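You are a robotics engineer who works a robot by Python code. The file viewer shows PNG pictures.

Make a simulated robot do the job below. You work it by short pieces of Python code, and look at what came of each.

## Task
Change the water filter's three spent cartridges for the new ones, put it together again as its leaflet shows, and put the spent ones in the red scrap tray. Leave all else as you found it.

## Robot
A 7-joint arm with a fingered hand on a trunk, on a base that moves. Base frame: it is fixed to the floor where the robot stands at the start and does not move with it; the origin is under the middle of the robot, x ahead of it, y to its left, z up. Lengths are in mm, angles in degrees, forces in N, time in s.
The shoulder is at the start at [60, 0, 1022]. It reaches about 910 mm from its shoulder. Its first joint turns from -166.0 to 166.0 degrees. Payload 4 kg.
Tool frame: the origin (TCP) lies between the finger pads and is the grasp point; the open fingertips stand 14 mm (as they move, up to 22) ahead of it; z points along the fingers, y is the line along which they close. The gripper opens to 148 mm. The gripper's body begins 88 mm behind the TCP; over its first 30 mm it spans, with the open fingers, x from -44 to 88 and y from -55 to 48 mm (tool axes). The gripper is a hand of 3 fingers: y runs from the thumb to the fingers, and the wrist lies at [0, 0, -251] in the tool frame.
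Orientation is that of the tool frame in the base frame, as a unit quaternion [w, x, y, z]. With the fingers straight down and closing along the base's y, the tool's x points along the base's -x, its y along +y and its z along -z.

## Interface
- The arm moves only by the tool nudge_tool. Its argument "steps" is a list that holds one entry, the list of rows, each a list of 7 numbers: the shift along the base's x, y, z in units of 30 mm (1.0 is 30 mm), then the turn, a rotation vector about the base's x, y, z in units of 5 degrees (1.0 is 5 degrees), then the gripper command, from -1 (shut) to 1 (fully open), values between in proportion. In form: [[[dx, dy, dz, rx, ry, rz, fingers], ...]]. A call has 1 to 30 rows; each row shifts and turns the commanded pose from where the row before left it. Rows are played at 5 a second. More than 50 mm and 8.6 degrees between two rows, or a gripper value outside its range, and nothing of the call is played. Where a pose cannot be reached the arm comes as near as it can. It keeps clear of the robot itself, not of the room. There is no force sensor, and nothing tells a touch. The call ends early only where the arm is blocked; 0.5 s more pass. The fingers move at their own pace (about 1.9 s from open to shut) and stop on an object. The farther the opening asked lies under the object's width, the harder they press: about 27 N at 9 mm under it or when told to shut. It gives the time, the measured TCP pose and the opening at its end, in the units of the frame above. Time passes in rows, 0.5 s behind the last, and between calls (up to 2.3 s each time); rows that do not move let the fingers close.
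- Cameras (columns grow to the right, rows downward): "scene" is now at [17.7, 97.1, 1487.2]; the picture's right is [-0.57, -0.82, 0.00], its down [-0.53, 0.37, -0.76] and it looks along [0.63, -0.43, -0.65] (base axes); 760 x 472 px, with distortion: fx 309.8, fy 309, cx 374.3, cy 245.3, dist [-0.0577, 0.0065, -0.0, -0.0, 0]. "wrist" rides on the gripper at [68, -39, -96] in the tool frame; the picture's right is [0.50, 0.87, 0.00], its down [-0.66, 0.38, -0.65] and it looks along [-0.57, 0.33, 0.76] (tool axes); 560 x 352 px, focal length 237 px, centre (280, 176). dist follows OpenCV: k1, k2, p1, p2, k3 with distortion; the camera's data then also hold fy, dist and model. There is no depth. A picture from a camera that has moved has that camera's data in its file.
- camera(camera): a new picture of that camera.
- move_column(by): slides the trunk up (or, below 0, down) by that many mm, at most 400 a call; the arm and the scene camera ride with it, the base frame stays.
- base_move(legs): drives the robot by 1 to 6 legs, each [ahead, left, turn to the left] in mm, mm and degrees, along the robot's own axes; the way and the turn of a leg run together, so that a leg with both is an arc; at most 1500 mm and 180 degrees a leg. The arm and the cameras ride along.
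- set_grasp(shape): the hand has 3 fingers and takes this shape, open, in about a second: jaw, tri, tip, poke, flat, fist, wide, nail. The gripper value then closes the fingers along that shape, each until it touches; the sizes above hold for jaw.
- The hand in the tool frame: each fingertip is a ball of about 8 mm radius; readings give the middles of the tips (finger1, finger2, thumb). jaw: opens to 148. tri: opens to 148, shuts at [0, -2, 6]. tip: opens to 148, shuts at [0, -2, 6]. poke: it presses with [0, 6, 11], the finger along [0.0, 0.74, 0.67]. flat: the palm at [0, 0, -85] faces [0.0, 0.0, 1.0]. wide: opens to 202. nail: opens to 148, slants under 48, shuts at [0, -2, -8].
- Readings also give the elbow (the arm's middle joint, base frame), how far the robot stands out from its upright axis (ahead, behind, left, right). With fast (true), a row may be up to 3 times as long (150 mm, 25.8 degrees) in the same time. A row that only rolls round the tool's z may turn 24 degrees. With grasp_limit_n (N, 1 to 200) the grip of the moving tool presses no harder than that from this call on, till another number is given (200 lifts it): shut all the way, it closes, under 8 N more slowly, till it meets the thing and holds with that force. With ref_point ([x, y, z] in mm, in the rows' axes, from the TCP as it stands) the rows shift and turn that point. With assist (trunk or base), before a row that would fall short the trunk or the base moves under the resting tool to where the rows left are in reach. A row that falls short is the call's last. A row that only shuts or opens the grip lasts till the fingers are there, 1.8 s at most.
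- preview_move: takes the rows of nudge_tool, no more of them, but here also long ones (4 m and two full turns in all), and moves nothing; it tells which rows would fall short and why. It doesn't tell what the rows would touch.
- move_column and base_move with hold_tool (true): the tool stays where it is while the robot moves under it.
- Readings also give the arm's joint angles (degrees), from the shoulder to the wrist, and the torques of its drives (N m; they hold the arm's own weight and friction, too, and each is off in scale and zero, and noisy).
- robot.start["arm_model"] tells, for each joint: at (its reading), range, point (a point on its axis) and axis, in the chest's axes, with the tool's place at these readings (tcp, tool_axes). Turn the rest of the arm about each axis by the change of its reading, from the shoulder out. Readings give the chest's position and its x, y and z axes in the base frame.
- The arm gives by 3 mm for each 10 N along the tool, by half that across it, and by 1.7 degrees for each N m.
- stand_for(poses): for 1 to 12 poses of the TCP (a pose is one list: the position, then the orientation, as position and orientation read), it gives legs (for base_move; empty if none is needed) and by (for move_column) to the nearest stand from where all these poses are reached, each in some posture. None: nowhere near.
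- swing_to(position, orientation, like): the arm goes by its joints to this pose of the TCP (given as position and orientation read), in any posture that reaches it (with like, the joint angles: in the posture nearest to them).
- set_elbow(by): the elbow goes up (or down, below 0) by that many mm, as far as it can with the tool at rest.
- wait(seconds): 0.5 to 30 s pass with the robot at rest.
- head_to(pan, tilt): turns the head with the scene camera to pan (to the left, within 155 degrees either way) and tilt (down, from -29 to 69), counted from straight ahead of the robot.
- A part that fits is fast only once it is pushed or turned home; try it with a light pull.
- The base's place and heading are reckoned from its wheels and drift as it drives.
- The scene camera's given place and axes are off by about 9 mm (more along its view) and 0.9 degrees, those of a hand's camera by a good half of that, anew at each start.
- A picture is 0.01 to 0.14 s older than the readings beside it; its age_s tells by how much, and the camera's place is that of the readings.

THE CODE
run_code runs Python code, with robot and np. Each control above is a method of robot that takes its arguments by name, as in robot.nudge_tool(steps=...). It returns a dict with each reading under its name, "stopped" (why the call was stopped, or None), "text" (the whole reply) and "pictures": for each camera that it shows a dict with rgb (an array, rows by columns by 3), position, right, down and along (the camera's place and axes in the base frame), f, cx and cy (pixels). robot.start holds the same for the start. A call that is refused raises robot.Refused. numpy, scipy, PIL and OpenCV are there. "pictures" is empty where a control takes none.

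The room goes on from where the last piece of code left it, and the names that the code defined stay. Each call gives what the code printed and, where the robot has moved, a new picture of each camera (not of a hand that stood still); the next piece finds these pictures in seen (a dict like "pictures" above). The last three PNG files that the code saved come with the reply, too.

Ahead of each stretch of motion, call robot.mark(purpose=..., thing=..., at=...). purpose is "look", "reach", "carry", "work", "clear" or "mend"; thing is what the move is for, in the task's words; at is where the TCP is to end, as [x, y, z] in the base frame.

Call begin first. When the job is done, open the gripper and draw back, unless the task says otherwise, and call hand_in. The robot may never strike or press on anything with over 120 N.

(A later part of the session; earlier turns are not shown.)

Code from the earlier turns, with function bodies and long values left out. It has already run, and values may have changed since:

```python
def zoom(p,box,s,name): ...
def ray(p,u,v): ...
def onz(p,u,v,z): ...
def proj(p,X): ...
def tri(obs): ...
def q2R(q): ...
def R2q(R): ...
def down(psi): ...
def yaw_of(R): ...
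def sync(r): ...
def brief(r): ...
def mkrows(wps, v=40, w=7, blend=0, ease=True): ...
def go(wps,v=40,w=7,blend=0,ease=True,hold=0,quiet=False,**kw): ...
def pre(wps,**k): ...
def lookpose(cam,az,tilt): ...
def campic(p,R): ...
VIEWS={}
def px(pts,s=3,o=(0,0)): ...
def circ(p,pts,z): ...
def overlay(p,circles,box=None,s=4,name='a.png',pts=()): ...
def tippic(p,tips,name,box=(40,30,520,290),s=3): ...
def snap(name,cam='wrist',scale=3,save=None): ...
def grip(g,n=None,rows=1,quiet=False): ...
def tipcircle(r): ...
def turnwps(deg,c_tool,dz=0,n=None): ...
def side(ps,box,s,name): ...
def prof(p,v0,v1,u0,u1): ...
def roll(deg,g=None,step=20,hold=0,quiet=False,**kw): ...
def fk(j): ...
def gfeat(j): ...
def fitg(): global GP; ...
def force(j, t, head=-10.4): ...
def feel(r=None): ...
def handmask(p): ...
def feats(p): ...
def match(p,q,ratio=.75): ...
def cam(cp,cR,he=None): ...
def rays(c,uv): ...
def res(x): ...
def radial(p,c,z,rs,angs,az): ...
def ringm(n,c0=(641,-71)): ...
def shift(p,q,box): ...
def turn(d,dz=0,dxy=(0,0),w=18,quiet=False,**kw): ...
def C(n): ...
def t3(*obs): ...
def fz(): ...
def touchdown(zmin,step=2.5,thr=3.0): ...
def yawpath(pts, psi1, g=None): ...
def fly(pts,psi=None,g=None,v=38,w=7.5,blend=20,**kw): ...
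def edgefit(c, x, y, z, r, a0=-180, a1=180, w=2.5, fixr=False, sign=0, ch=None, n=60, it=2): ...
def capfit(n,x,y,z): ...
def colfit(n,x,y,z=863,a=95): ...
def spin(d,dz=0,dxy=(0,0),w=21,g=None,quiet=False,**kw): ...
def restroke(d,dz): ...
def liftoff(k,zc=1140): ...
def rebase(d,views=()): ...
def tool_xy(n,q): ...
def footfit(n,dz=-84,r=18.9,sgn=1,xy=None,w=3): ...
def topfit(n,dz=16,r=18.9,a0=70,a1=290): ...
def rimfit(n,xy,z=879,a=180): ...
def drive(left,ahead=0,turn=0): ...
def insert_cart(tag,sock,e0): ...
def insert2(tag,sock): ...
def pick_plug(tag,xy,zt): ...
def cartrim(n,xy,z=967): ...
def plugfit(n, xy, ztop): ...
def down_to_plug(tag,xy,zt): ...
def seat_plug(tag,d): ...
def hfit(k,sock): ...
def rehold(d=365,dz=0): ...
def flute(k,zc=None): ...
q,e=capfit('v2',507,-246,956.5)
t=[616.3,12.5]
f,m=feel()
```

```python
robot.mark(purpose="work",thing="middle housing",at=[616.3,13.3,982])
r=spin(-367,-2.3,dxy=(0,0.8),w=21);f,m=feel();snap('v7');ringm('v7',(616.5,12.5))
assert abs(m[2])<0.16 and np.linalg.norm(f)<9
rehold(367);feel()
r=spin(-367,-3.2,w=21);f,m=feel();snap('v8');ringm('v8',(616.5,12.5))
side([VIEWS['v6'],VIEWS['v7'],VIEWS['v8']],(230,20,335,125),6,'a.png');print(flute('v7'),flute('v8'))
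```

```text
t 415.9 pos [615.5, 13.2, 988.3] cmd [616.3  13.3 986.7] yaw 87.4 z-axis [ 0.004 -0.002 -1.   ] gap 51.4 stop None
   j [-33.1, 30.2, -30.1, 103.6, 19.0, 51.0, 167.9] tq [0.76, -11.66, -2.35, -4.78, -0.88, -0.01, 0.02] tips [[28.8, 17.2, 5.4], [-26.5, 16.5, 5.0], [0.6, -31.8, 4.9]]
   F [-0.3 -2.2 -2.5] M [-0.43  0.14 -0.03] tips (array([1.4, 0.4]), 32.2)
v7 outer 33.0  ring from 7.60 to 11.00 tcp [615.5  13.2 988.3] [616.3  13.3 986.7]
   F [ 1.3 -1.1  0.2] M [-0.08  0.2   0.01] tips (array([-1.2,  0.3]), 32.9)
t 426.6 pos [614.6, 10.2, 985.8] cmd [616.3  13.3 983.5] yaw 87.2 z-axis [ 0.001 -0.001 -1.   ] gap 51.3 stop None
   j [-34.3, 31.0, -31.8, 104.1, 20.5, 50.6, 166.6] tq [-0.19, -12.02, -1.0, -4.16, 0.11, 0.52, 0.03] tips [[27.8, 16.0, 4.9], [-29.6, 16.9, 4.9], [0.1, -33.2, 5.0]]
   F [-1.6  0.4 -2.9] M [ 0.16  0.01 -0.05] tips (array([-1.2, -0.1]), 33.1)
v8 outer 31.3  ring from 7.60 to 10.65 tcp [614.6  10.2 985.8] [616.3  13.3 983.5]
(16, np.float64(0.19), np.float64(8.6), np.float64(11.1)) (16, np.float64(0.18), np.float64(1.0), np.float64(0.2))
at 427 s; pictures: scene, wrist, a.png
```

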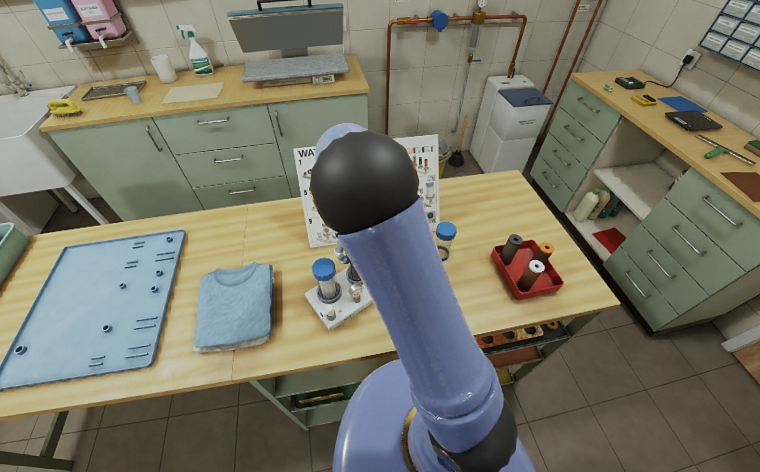

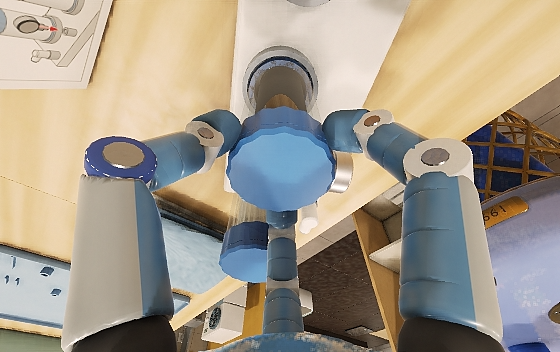

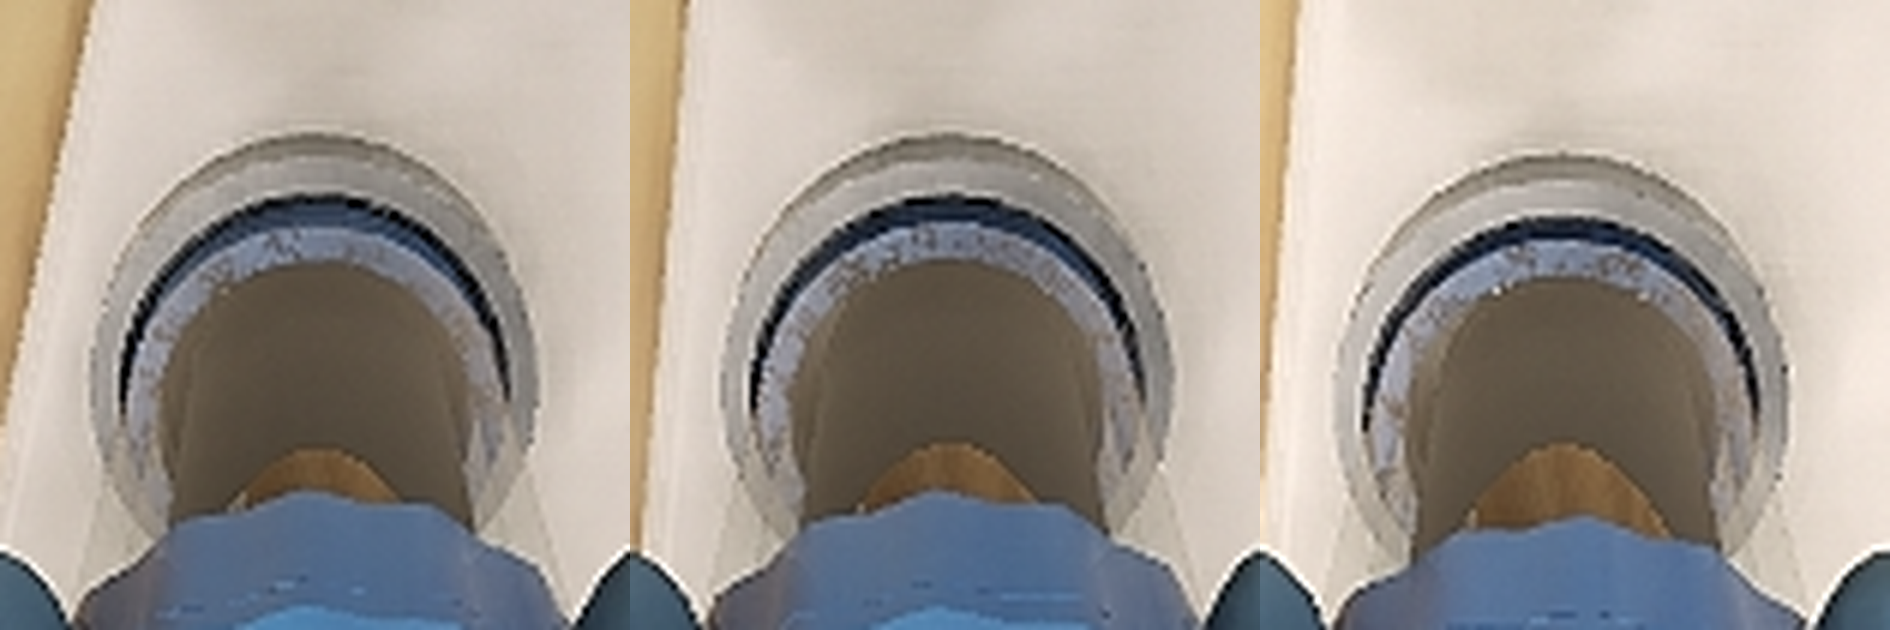

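```python
def finish(tot,first,room,goal=0.66):
    r=spin(-first,-2.6,w=21);f,m=feel();tot+=first;room-=first
    while abs(m[2])<goal-0.05 and room>1:
        d=float(min(room,np.clip((goal-abs(m[2]))/0.017,4,24)));r=spin(-d,0,w=12,quiet=True);tot+=d;room-=d
        print(round(tot),r['joint angles'][6],r['joint torques'][6],end='');f,m=feel()
    return tot,m
rehold(367);feel()
tot,m=finish(734,325,370)
snap('v9');ringm('v9',(616.5,12.5));print(flute('v9'))
side([VIEWS['m2'],VIEWS['v9']],(200,20,380,225),4.5,'a.png');ringm('m2',(616.2,20.4))
```

```text
F [-3.   1.   0.7] M [ 0.06 -0.1  -0.04] tips (array([-0.6,  0.8]), 32.6)
t 437.4 pos [617.2, 12.7, 981.3] cmd [616.3  13.3 980.9] yaw 129.7 z-axis [ 0.002  0.004 -1.   ] gap 51.6 stop None
   j [-27.9, 29.6, -23.4, 104.2, 15.4, 49.0, 128.2] tq [-0.85, -13.45, -1.2, -3.28, -0.06, 1.45, 0.14] tips [[28.3, 16.0, 5.4], [-28.2, 16.5, 5.3], [0.1, -31.8, 4.3]]
   F [-6.4  0.7  1.7] M [-0.06 -0.16 -0.16] tips (array([-0.1,  0.5]), 32.3)
1083 150.2 0.4   F [-4.2 -0.1  0.6] M [-0.16 -0.13 -0.41] tips (array([-0. ,  0.7]), 32.5)
1098 162.6 0.71   F [-3.2 -0.3 -0.7] M [-0.02 -0.02 -0.73] tips (array([0.5, 1. ]), 32.8)
v9 outer 32.1  ring from 7.75 to 10.25 tcp [617.1  12.9 981.1] [616.3  13.3 980.9]
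(16, np.float64(0.2), np.float64(1.5), np.float64(1.2))
m2 outer 32.8  ring from 7.70 to 10.10 tcp [620.3  21.5 984.5] [616.2  20.4 984.5]
at 439 s; pictures: scene, wrist, a.png
```

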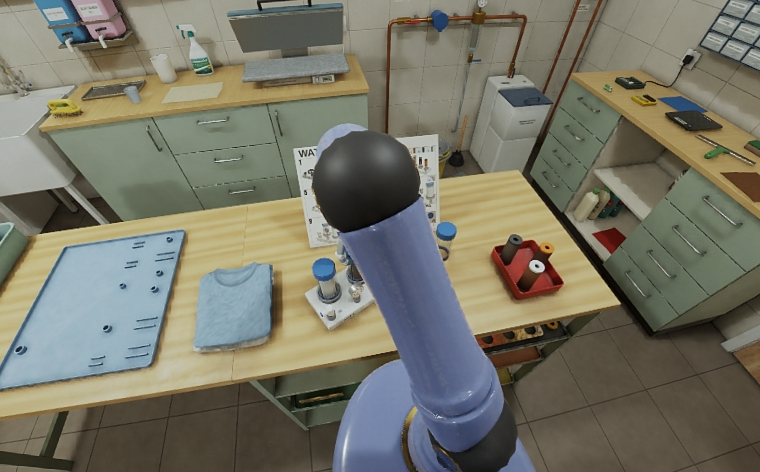

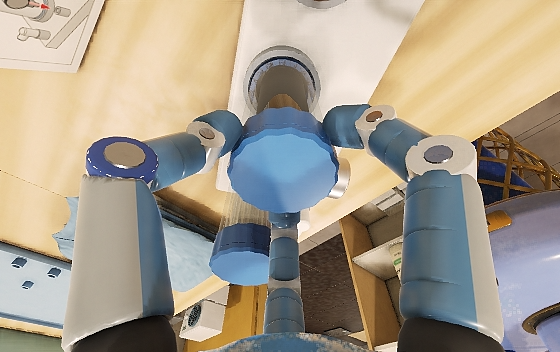

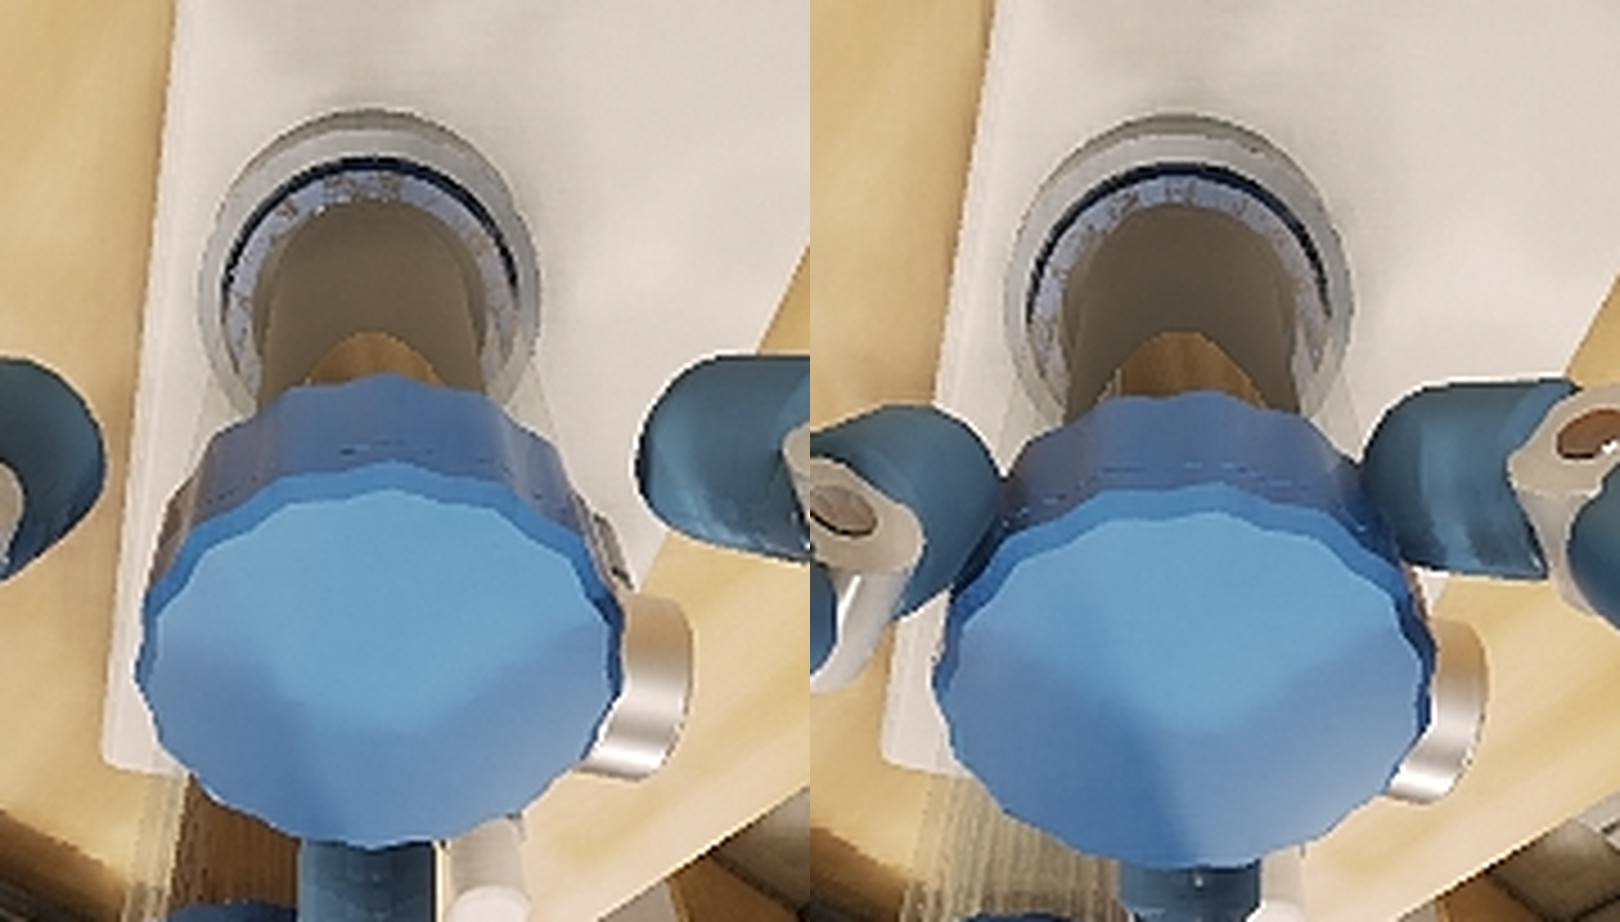

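```python
robot.mark(purpose="clear",thing="middle housing",at=[616.3,13.3,1025])
grip(68,quiet=True);snap('v10');print(flute('v10'))
robot.mark(purpose="reach",thing="right housing",at=[613,-252,953])
r=fly([(616.3,13.3,1035),(615,-60,1062),(613,-190,1058),(613,-250,1022),(613,-252,992)],psi=48,g=[68,74,74,74,74],v=28,w=21,blend=18)
print(r["joints allow a turn about the tool's z of"])
snap('w1');q,e=capfit('w1',613,-252,956.5);print(q,e)
c=C('w1');q2,e2=edgefit(c,613,-252,838,27,-80,80,w=5);print('foot',q2,e2)
overlay(c,[(*q,),(*q2,)],(190,0,380,230),4,'a.png')
```

```text
(16, np.float64(0.21), np.float64(2.5), np.float64(0.5))
t 444.9 pos [611.8, -253.0, 991.8] cmd [ 613. -252.  992.] yaw 48.9 z-axis [ 0.  0. -1.] gap 74.2 stop None
   j [37.6, 39.0, 24.7, 86.5, -18.1, 58.5, -156.2] tq [0.07, -15.81, 1.33, -5.73, -0.05, -0.06, 0.03] tips [[39.3, 23.4, 4.6], [-37.5, 21.0, 5.1], [0.6, -43.4, 6.3]]
[360.0, -40.0]
[ 612.73 -251.68  956.5    27.67] 0.28
foot [ 612.69 -250.71  838.     27.1 ] 0.08
at 445 s; pictures: scene, wrist, a.png
```

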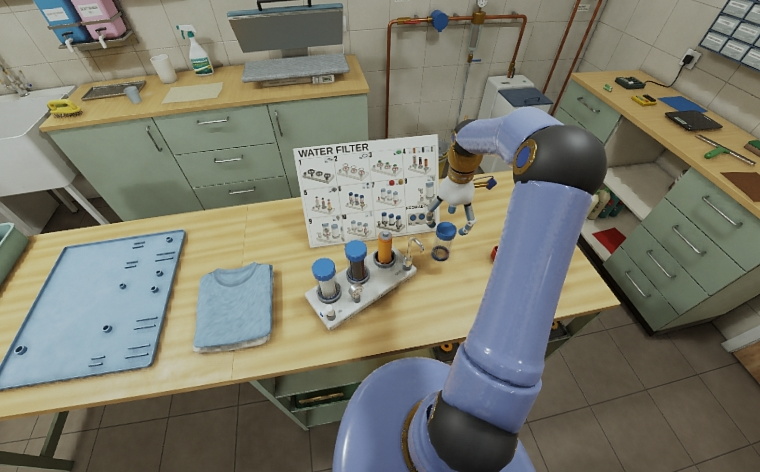

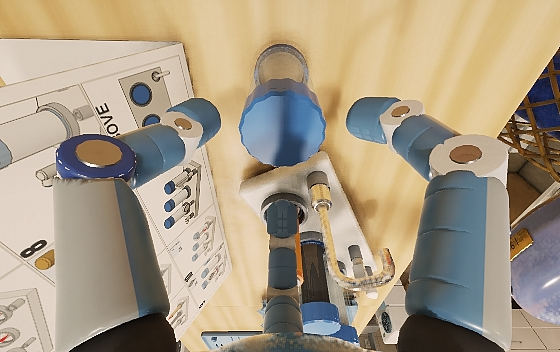

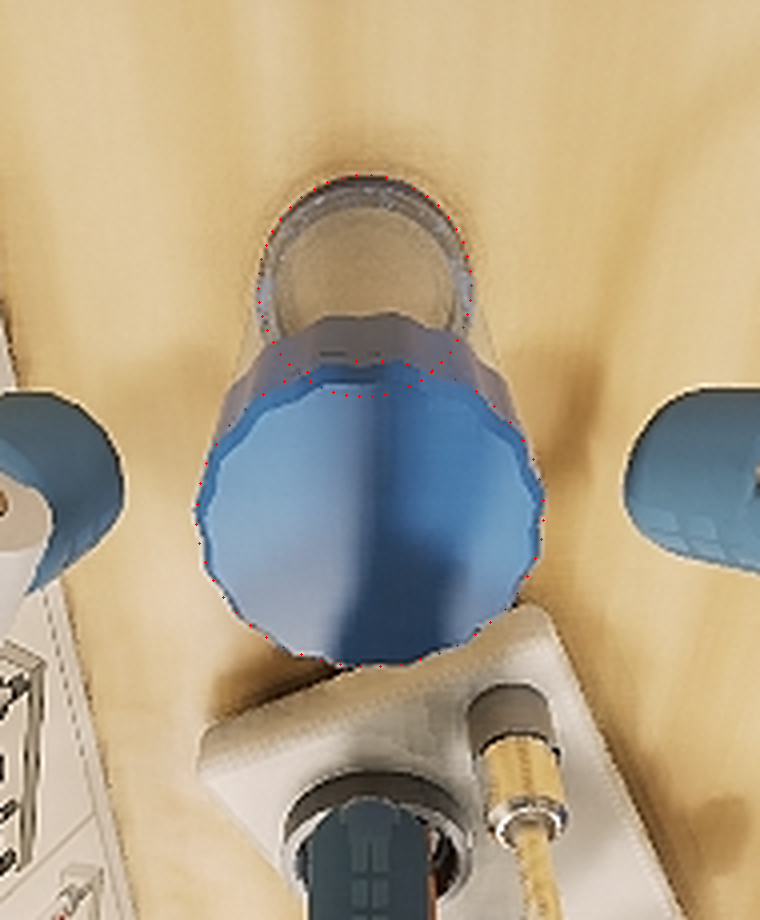

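```python
r=go([([612.7,-251.2,975],None,72),([612.7,-251.2,952.5],None,68)],v=10);feel();snap('w2')
q,e=capfit('w2',612.7,-251.2,956.5);print(q,e,tool_xy('w2',q))
if np.abs(tool_xy('w2',q)).max()<2.8:
    grip(0,27);feel();snap('w3')
    robot.mark(purpose="carry",thing="right housing",at=[641,-79.5,990])
    r=fly([(612.7,-251.2,1020),(628,-222,1115),(642,-135,1140),(641,-79.7,1120)],psi=81,v=32,w=7.5,blend=25)
    print(r["joints allow a turn about the tool's z of"]);feel()
    snap('w4');ring,inner,col=hfit('w4',(642,-79));side([VIEWS['v4'],VIEWS['w4']],(220,0,350,140),6,'a.png')
```

```text
t 446.4 pos [612.0, -254.2, 953.3] cmd [ 612.7 -251.2  952.5] yaw 48.8 z-axis [ 0.001 -0.002 -1.   ] gap 68.6 stop None
   j [36.9, 42.3, 23.6, 88.2, -19.6, 53.6, -154.9] tq [-0.36, -16.2, 1.24, -5.72, -0.06, 0.03, 0.0] tips [[35.9, 21.4, 5.7], [-37.3, 20.6, 4.3], [-0.4, -41.9, 5.6]]
   F [-0.  -0.1 -0.1] M [-0.02  0.   -0.02] tips (array([-0.5,  0.2]), 42.1)
[ 612.54 -251.62  956.5    27.27] 0.28 [ 0.4 -0.2]
t 447.9 pos [612.0, -254.1, 953.1] cmd [ 612.7 -251.2  952.5] yaw 48.8 z-axis [ 0.  0. -1.] gap 52.3 stop None
   j [36.9, 42.3, 23.6, 88.2, -19.6, 53.6, -154.9] tq [-0.23, -16.81, 1.39, -6.01, -0.07, 0.02, -0.01] tips [[27.9, 17.1, 4.8], [-28.7, 15.8, 4.5], [-0.5, -31.2, 5.6]]
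   F [-0.1 -0.2  1.1] M [-0.01 -0.03 -0.01] tips (array([-0.,  1.]), 32.2)
t 450.8 pos [638.6, -79.4, 1118.9] cmd [ 641.   -79.7 1120. ] yaw 81.6 z-axis [ 0.004 -0.002 -1.   ] gap 52.3 stop None
   j [28.0, 27.3, 38.1, 84.8, -17.3, 73.6, -169.0] tq [-0.56, -14.03, 1.59, -6.72, -0.17, 0.09, 0.01] tips [[27.9, 17.1, 4.8], [-28.7, 15.8, 4.5], [-0.5, -31.2, 5.6]]
[360.0, -30.0]
   F [-0.3  0.2  2. ] M [-0.18 -0.01 -0.03] tips (array([-0.,  1.]), 32.2)
w4 [ 641.   -79.7 1120. ] ring [ 640.79  -81.21 1013.     26.78] 0.44 inner [ 639.31  -78.46 1013.     23.06] 0.15 collar [642.31 -78.68 879.5   27.36] 0.3  collar-inner [ 3.  -0.2] tool [-1.   1.9] [-1.2 -1.1]
at 451 s; pictures: scene, wrist, a.png
```

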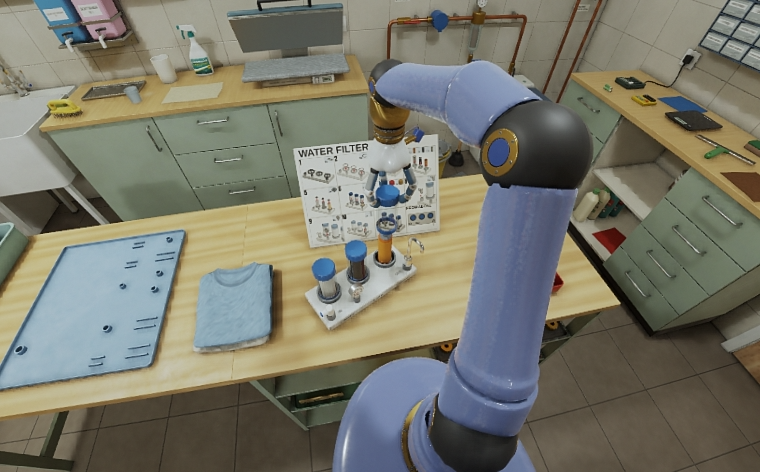

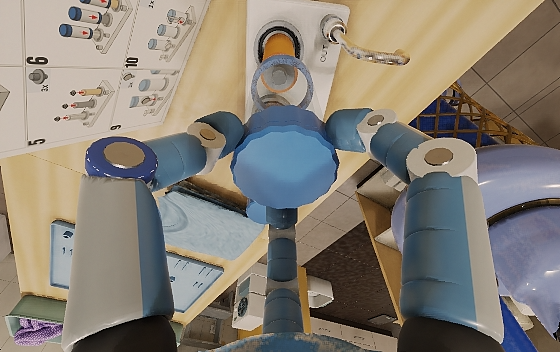

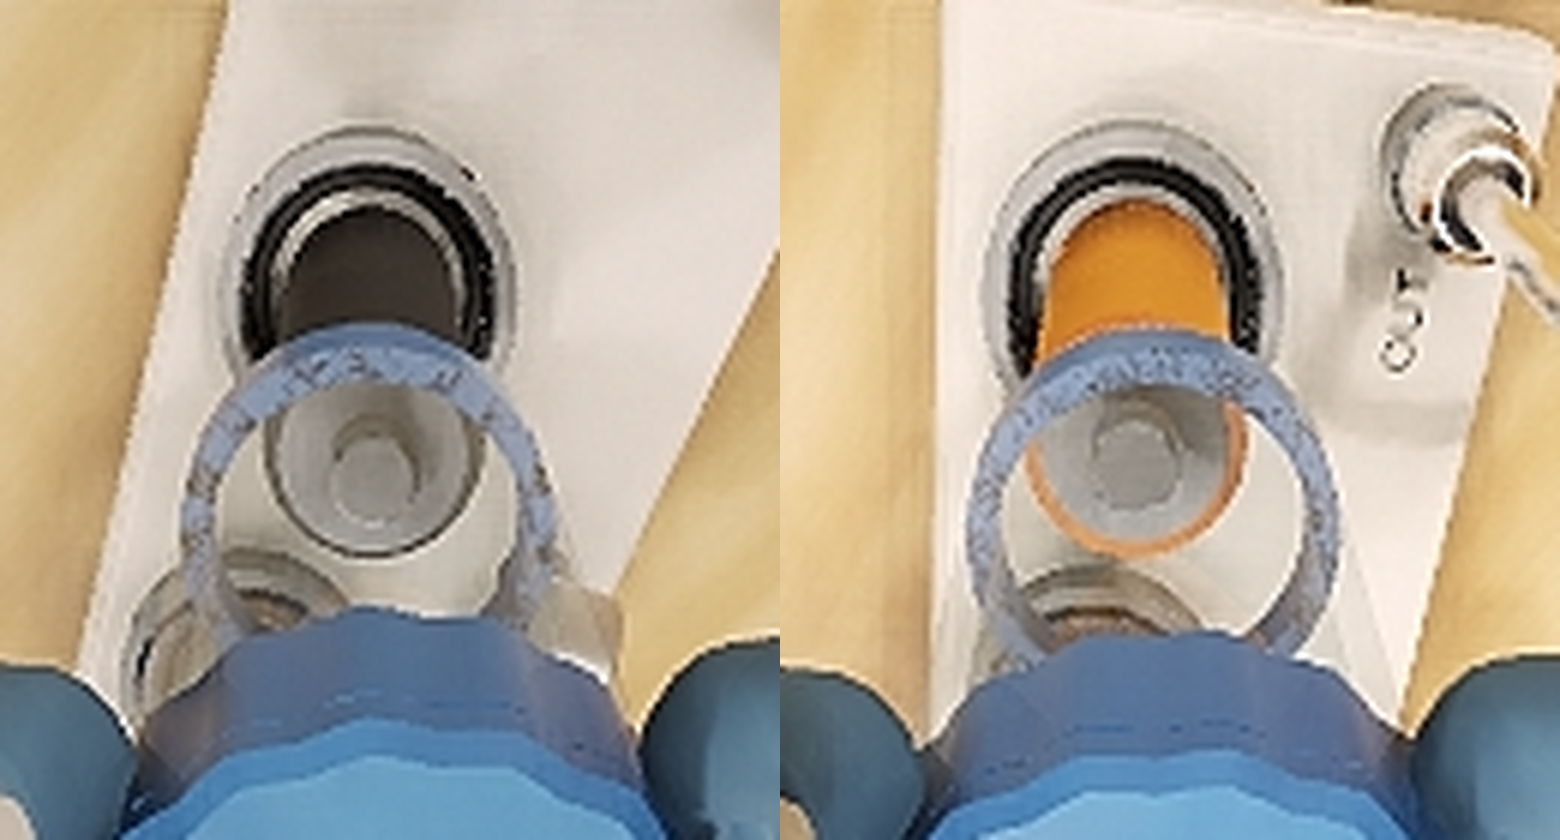

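```python
t=[643.0,-79.2]
r=go([([*t,1104],None,None),([*t,1072],None,None)],v=10);f,m=feel()
if f[2]>-3:
    r=go([([*t,1000],None,None)],v=14);f,m=feel()
snap('w5');hfit('w5',(642,-79));side([VIEWS['v5'],VIEWS['w5']],(230,20,335,125),8,'a.png')
```

```text
t 452.6 pos [643.1, -82.7, 1072.6] cmd [ 643.   -79.2 1072. ] yaw 81.6 z-axis [ 0.003 -0.    -1.   ] gap 52.2 stop None
   j [27.5, 30.4, 36.8, 89.1, -19.3, 66.9, -167.6] tq [-0.14, -14.36, 1.59, -6.27, -0.06, -0.06, -0.02] tips [[28.9, 16.5, 5.4], [-28.4, 16.7, 5.1], [0.3, -32.4, 5.5]]
   F [-0.3 -0.3  1. ] M [ 0.03 -0.16  0.  ] tips (array([0.2, 0.5]), 32.9)
t 454.5 pos [642.4, -79.0, 998.9] cmd [ 643.   -79.2 1000. ] yaw 81.6 z-axis [ 0.  0. -1.] gap 52.1 stop None
   j [26.0, 35.3, 34.5, 94.9, -23.0, 56.8, -164.5] tq [-0.38, -15.19, 1.78, -5.67, -0.07, -0.07, 0.03] tips [[28.9, 16.5, 5.4], [-28.8, 16.2, 5.5], [0.3, -32.4, 5.5]]
   F [-0.6  0.2  0.7] M [-0.1  -0.21 -0.05] tips (array([0.1, 0.5]), 32.9)
w5 [ 643.   -79.2 1000. ] ring [642.12 -80.34 893.    27.43] 0.3 inner [641.17 -77.73 893.    23.22] 0.25 collar [642.   -78.12 879.5   28.89] 0.18  collar-inner [ 0.8 -0.4] tool [-1.2  2. ] [-0.9  1.2]
at 455 s; pictures: scene, wrist, a.png
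```

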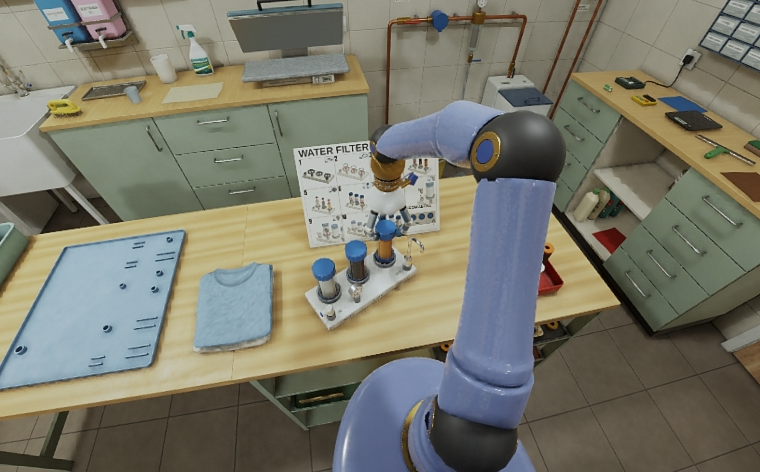

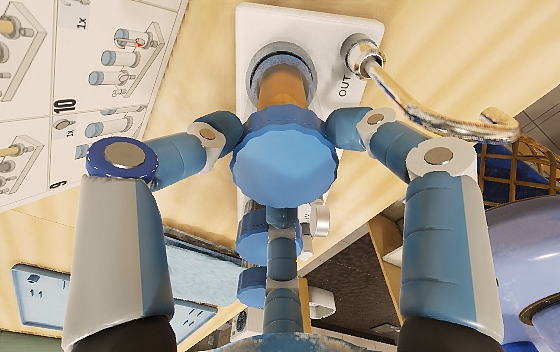

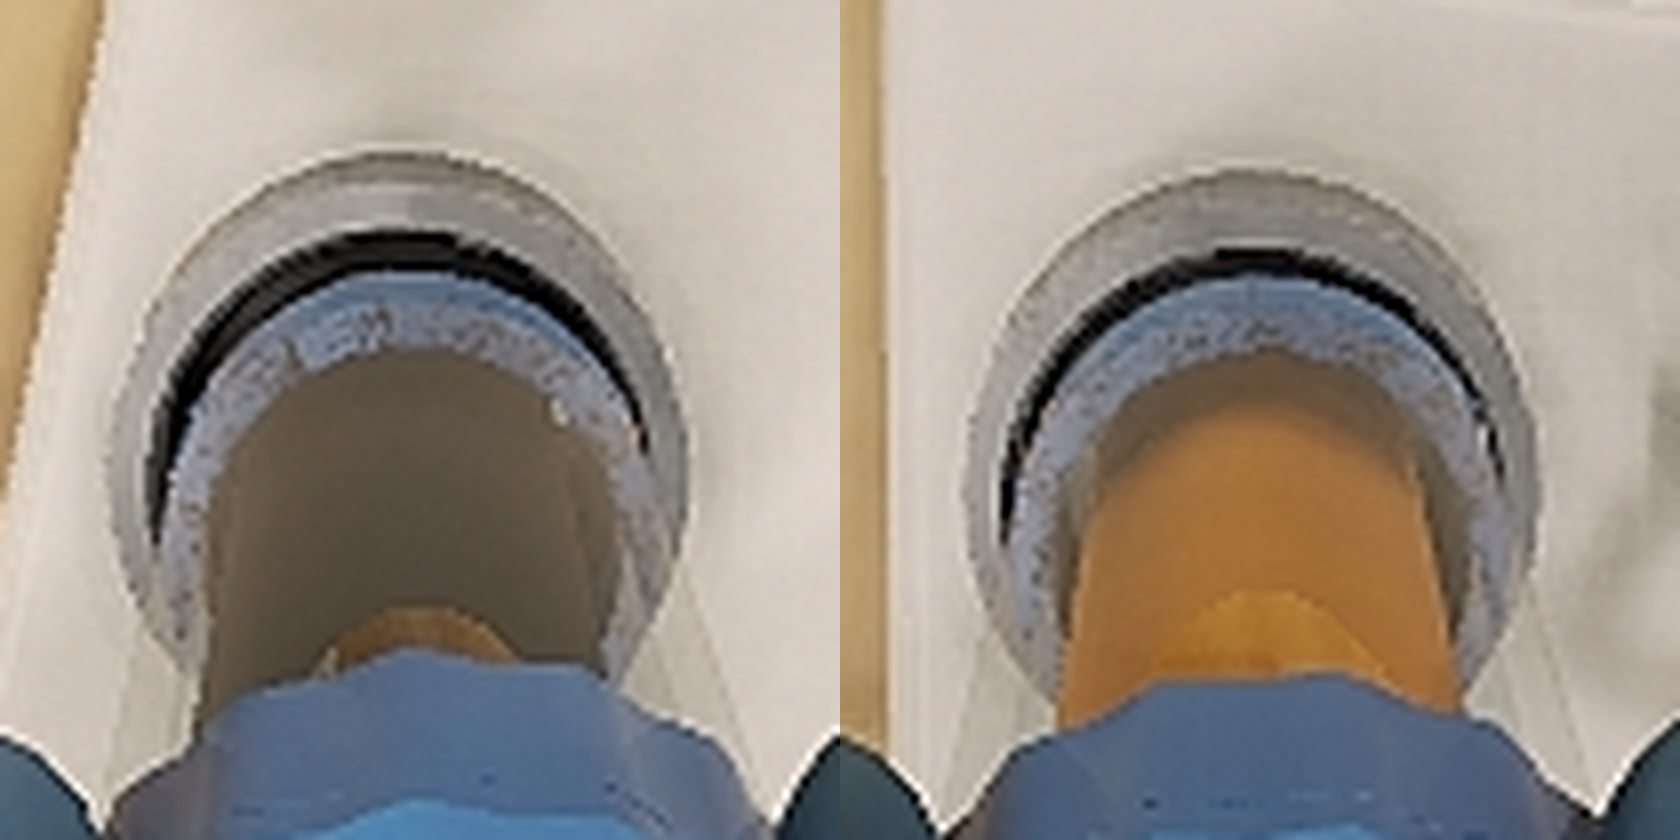

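```python
t=[643.5,-78.8];f0=fz()
r=go([([*t,997.5],None,None),([*t,991],None,None)],v=3.5,ease=False);f,m=feel()
if f[2]>f0[2]-3.5: print(touchdown(985,step=2,thr=2.5))
f,m=feel();snap('w6');ringm('w6',(642.5,-79));side([VIEWS['v6'],VIEWS['w6']],(230,20,335,125),8,'a.png');print(flute('w6'))
```

```text
t 455.5 pos [642.1, -78.4, 990.3] cmd [643.5 -78.8 991. ] yaw 81.6 z-axis [ 0.002  0.001 -1.   ] gap 51.5 stop None
   j [25.8, 36.2, 34.1, 95.2, -23.5, 55.8, -164.3] tq [1.22, -16.0, 0.93, -6.93, -1.01, -0.45, 0.04] tips [[28.2, 17.4, 5.6], [-29.2, 15.9, 4.9], [0.3, -32.4, 5.5]]
   F [ 1.5 -2.8  1.1] M [-0.35 -0.22 -0.05] tips (array([-0.1,  0.5]), 32.9)
  z 989.0 [642.0, -78.5, 990.1] [-0.7 -3.8 -0.1]
  z 987.0 [641.9, -78.5, 989.8] [ 0.4 -3.4 -5.9]
True
   F [ 0.4 -3.4 -5.9] M [-0.66  0.06 -0.07] tips (array([-0.1,  0.5]), 32.9)
w6 outer 33.0  ring from 7.55 to 11.45 tcp [641.9 -78.5 989.8] [643.5 -78.8 987. ]
(16, np.float64(0.16), np.float64(12.4), np.float64(15.5))
at 456 s; pictures: scene, wrist, a.png
```

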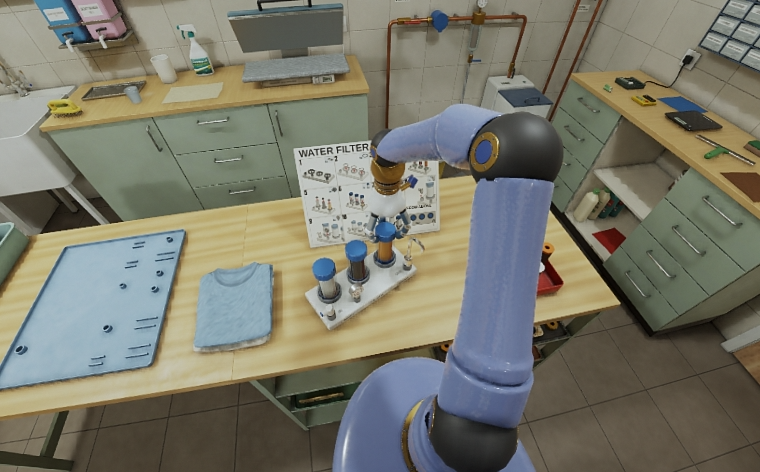

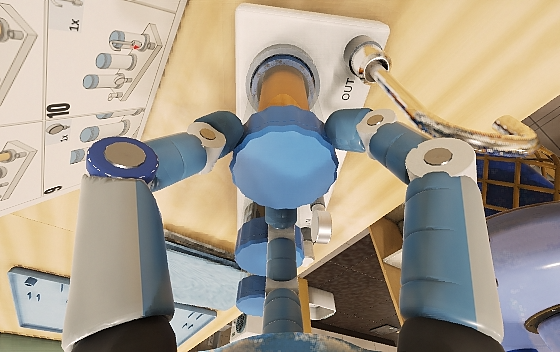

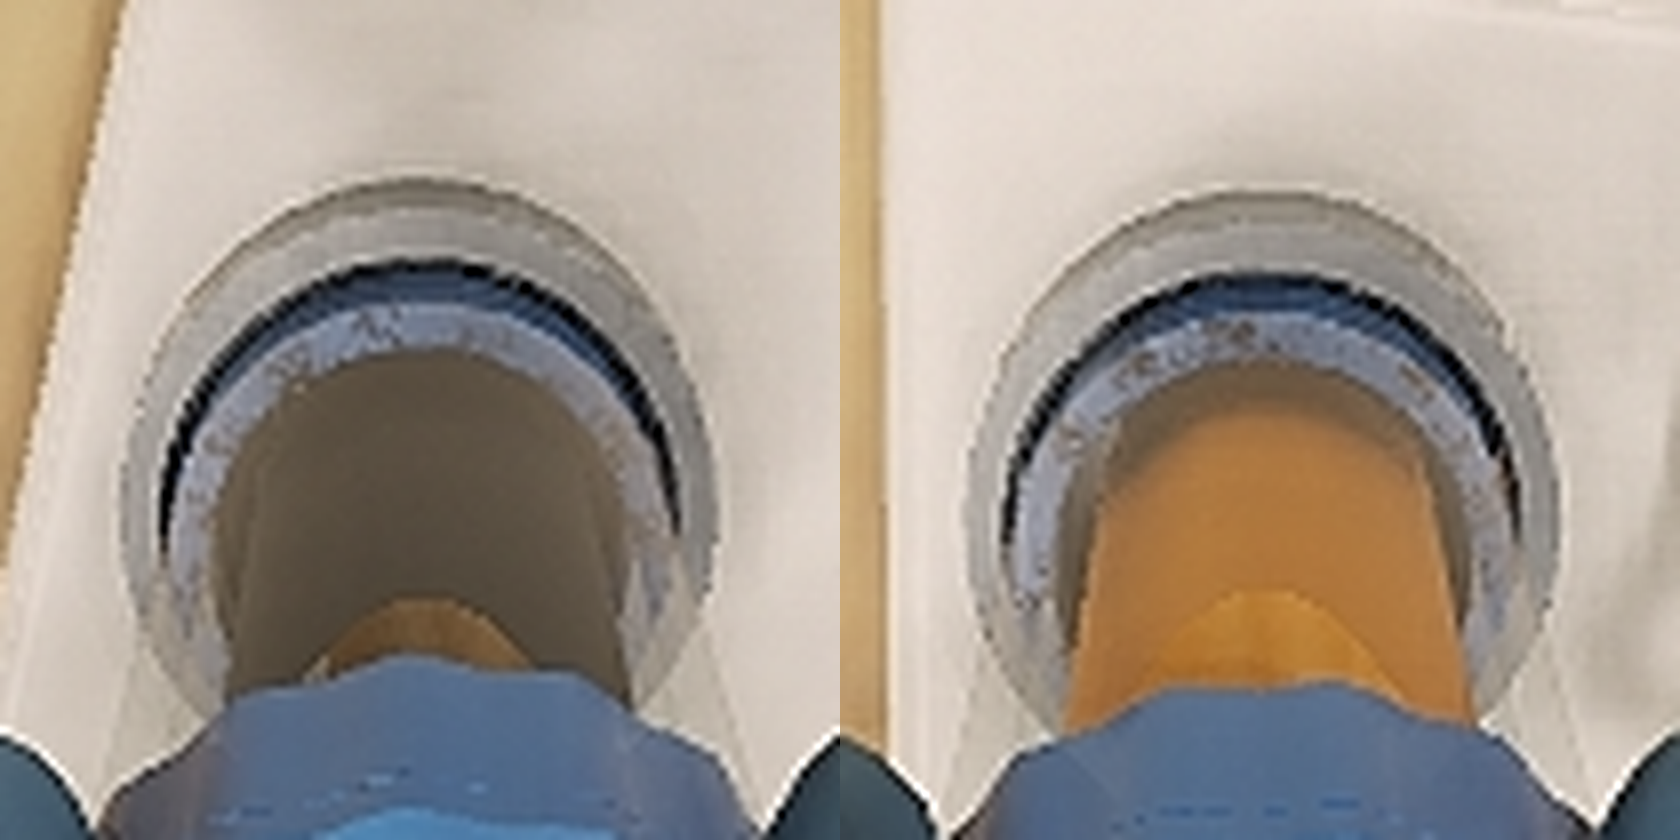

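```python
robot.mark(purpose="work",thing="right housing",at=[643.2,-78.3,980])
r=spin(-367,-1.6,dxy=(-0.3,0.5),w=21);f,m=feel();snap('w7');ringm('w7',(642.5,-79))
assert abs(m[2])<0.16 and np.linalg.norm(f)<9
rehold(367);feel()
r=spin(-367,-3.0,w=21);f,m=feel();snap('w8');ringm('w8',(642.5,-79))
side([VIEWS['w6'],VIEWS['w7'],VIEWS['w8']],(230,20,335,125),6,'a.png');print(flute('w7'),flute('w8'))
```

```text
t 460.3 pos [641.9, -78.4, 987.4] cmd [643.2 -78.3 985.4] yaw 75.0 z-axis [ 0.002  0.001 -1.   ] gap 51.3 stop None
   j [-32.9, 41.9, -49.4, 95.2, 36.1, 59.9, 157.8] tq [1.06, -10.83, -2.77, -3.35, -0.53, -0.39, 0.04] tips [[29.2, 15.3, 4.5], [-27.8, 15.7, 4.6], [0.3, -32.4, 5.5]]
   F [ 0.2 -2.8 -8.5] M [-0.04  0.07 -0.06] tips (array([0.6, 0. ]), 32.4)
w7 outer 32.5  ring from 7.50 to 11.15 tcp [641.9 -78.4 987.4] [643.2 -78.3 985.4]
   F [-1.8  0.3  4.9] M [ 0.15 -0.11 -0.11] tips (array([-0.5,  1.6]), 32.5)
t 471.6 pos [641.6, -80.6, 982.3] cmd [643.2 -78.3 982.4] yaw 74.7 z-axis [ 0.003 -0.    -1.   ] gap 51.0 stop None
   j [-32.7, 42.5, -49.1, 95.6, 36.5, 59.1, 157.7] tq [0.22, -14.99, -3.15, -6.41, -0.04, -0.15, 0.0] tips [[28.4, 16.6, 4.8], [-30.0, 17.6, 5.8], [0.6, -30.9, 5.3]]
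   F [ 1.8 -0.6  0.9] M [ 0.03  0.27 -0.01] tips (array([-1.1,  2. ]), 32.9)
w8 outer 30.3  ring from 7.80 to 10.80 tcp [641.6 -80.6 982.3] [643.2 -78.3 982.4]
(16, np.float64(0.18), np.float64(6.6), np.float64(24.9)) (17, np.float64(0.16), np.float64(20.3), np.float64(21.0))
at 472 s; pictures: scene, wrist, a.png
```

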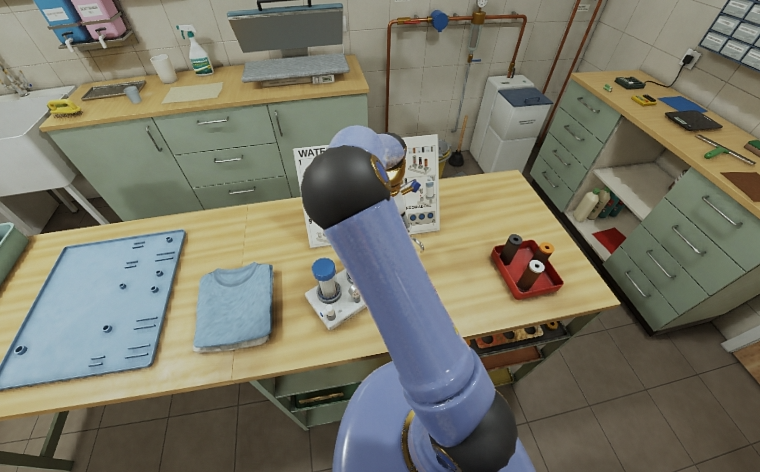

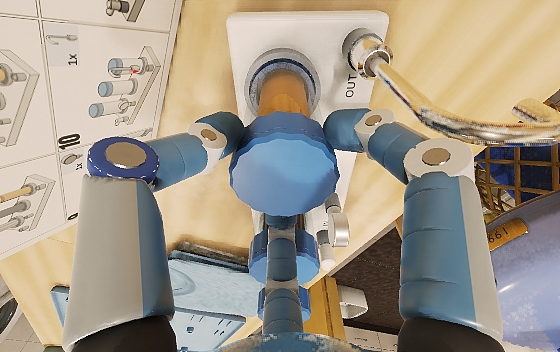

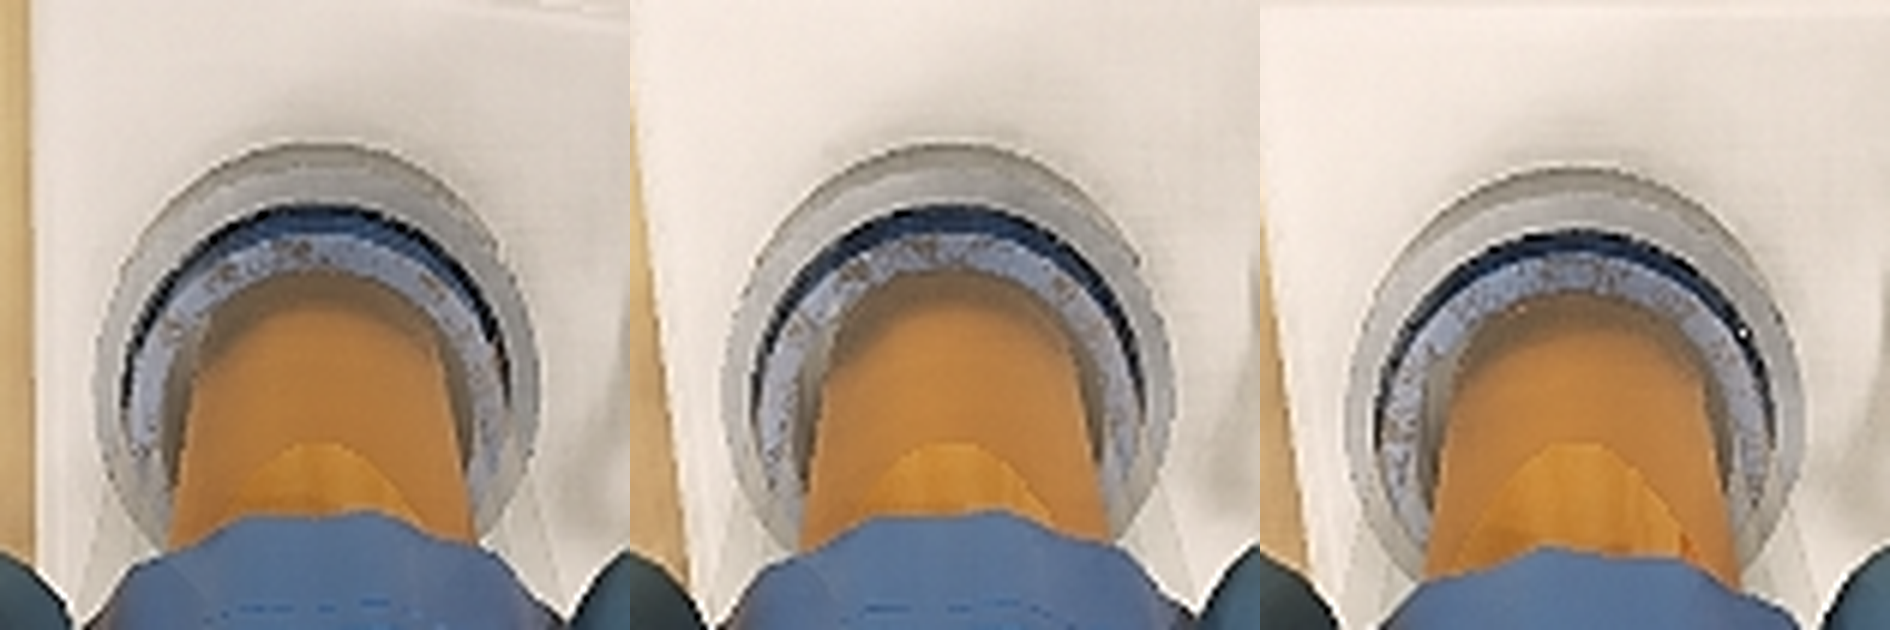

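```python
grip(66,quiet=True);spin(367,1.0,dxy=(-0.7,0.6),w=23.5,quiet=True);grip(0,27,quiet=True);feel()
tot,m=finish(734,325,374)
snap('w9');ringm('w9',(642.5,-79));print(flute('w9'));ringm('a4',(641,-71))
zoom(VIEWS['w9'],(200,20,380,225),4.5,'a.png')
```

```text
F [-2.4  0.3  4.7] M [ 0.17 -0.11 -0.02] tips (array([-1.4,  2.1]), 31.9)
t 482.7 pos [643.9, -79.8, 980.1] cmd [642.5 -77.7 980.8] yaw 116.8 z-axis [ 0.006  0.006 -1.   ] gap 49.0 stop None
   j [-27.0, 38.8, -39.8, 95.7, 29.4, 56.0, 120.7] tq [-0.12, -13.56, -2.72, -4.16, -0.59, 0.5, 0.12] tips [[27.4, 15.7, 4.8], [-30.4, 15.9, 6.1], [-0.5, -31.2, 6.0]]
   F [-2.8 -0.1 -0.9] M [-0.33  0.09 -0.13] tips (array([-1.6,  1.2]), 32.4)
1083 141.4 0.35   F [-3.9  0.5 -0.8] M [-0.32 -0.09 -0.36] tips (array([-0.1,  1.4]), 32.6)
1101 156.5 0.66   F [-0.3 -2.4 -2.2] M [-0.14  0.34 -0.67] tips (array([-0.1,  1.4]), 32.6)
w9 outer 30.0  ring from 7.85 to 10.65 tcp [643.8 -79.9 979.8] [642.5 -77.7 980.8]
(16, np.float64(0.18), np.float64(21.1), np.float64(20.8))
a4 outer 35.7  ring from 7.50 to 9.95 tcp [644.1 -69.8 985.1] [641. -70. 984.]
at 484 s; pictures: scene, wrist, a.png
```

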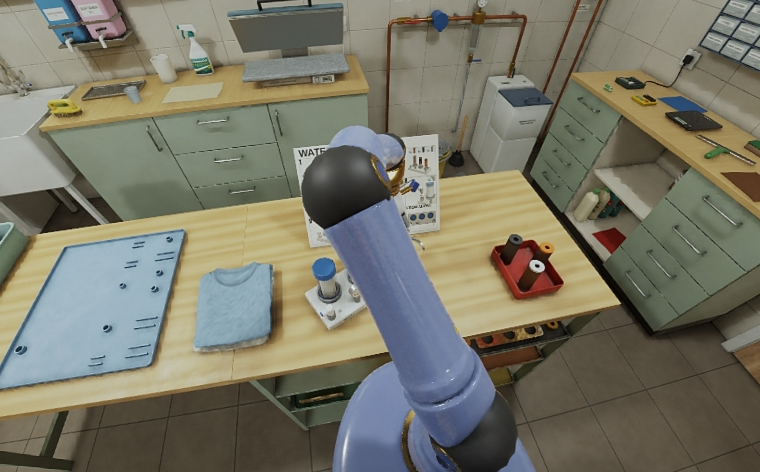

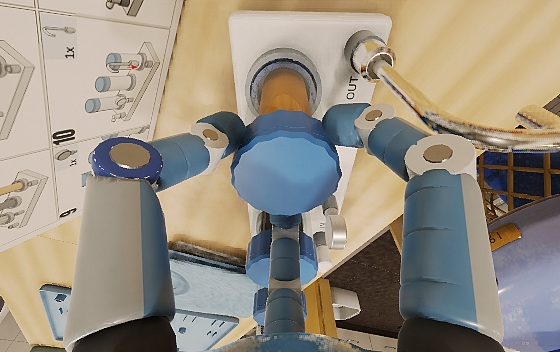

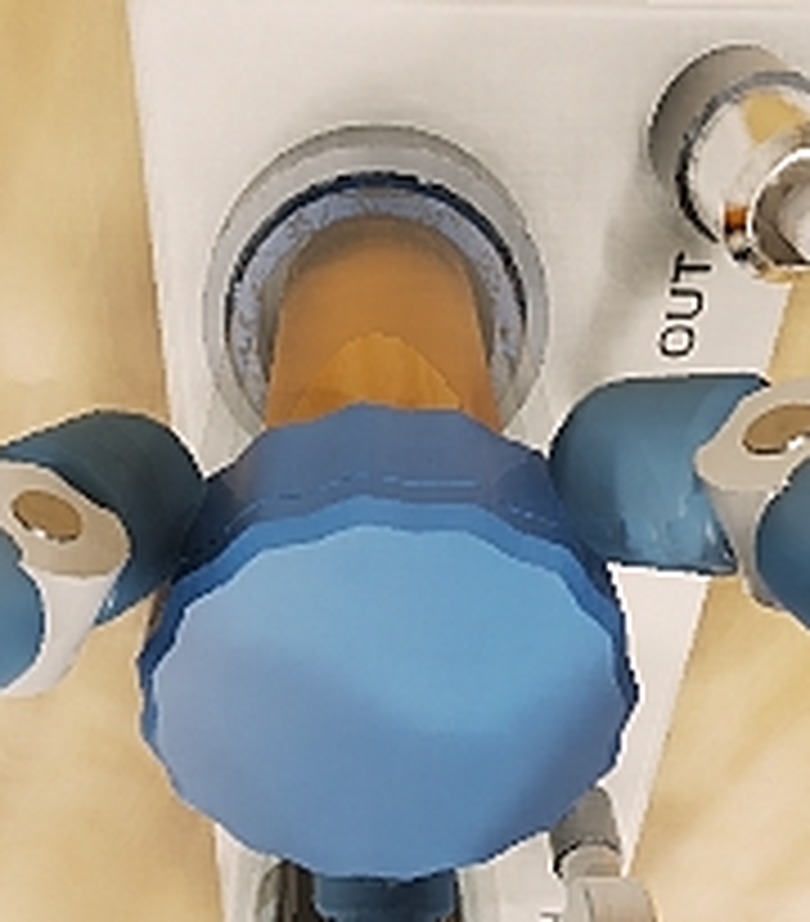

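```python
robot.mark(purpose="clear",thing="right housing",at=[455,-120,1110])
grip(68,quiet=True);snap('w10');print(flute('w10'));ringm('w10',(642.5,-79))
r=fly([(642.5,-77.7,1045),(590,-90,1095),(455,-120,1110)],psi=-5,g=[68,80,148],v=26,w=21,blend=22)
snap('z1',save='a.png');snap('sz1','scene');zoom(VIEWS['sz1'],(280,200,590,345),5,'b.png')
```

```text
(12, np.float64(0.08), np.float64(2.9), np.float64(24.0))
w10 outer 30.0  ring from 8.70 to 11.40 tcp [643.7 -80.6 977.7] [642.5 -77.7 980.8]
t 490.1 pos [455.7, -122.4, 1108.9] cmd [ 455. -120. 1110.] yaw -4.4 z-axis [ 0.002 -0.002 -1.   ] gap 145.2 stop None
   j [-1.6, -3.1, -15.9, 120.8, -1.0, 62.2, -108.5] tq [-0.27, -7.03, -0.17, -6.02, -0.04, -0.02, 0.0] tips [[73.0, 41.2, 6.4], [-70.6, 41.1, 5.8], [0.2, -82.5, 5.6]]
at 490 s; pictures: scene, wrist, a.png, b.png
```

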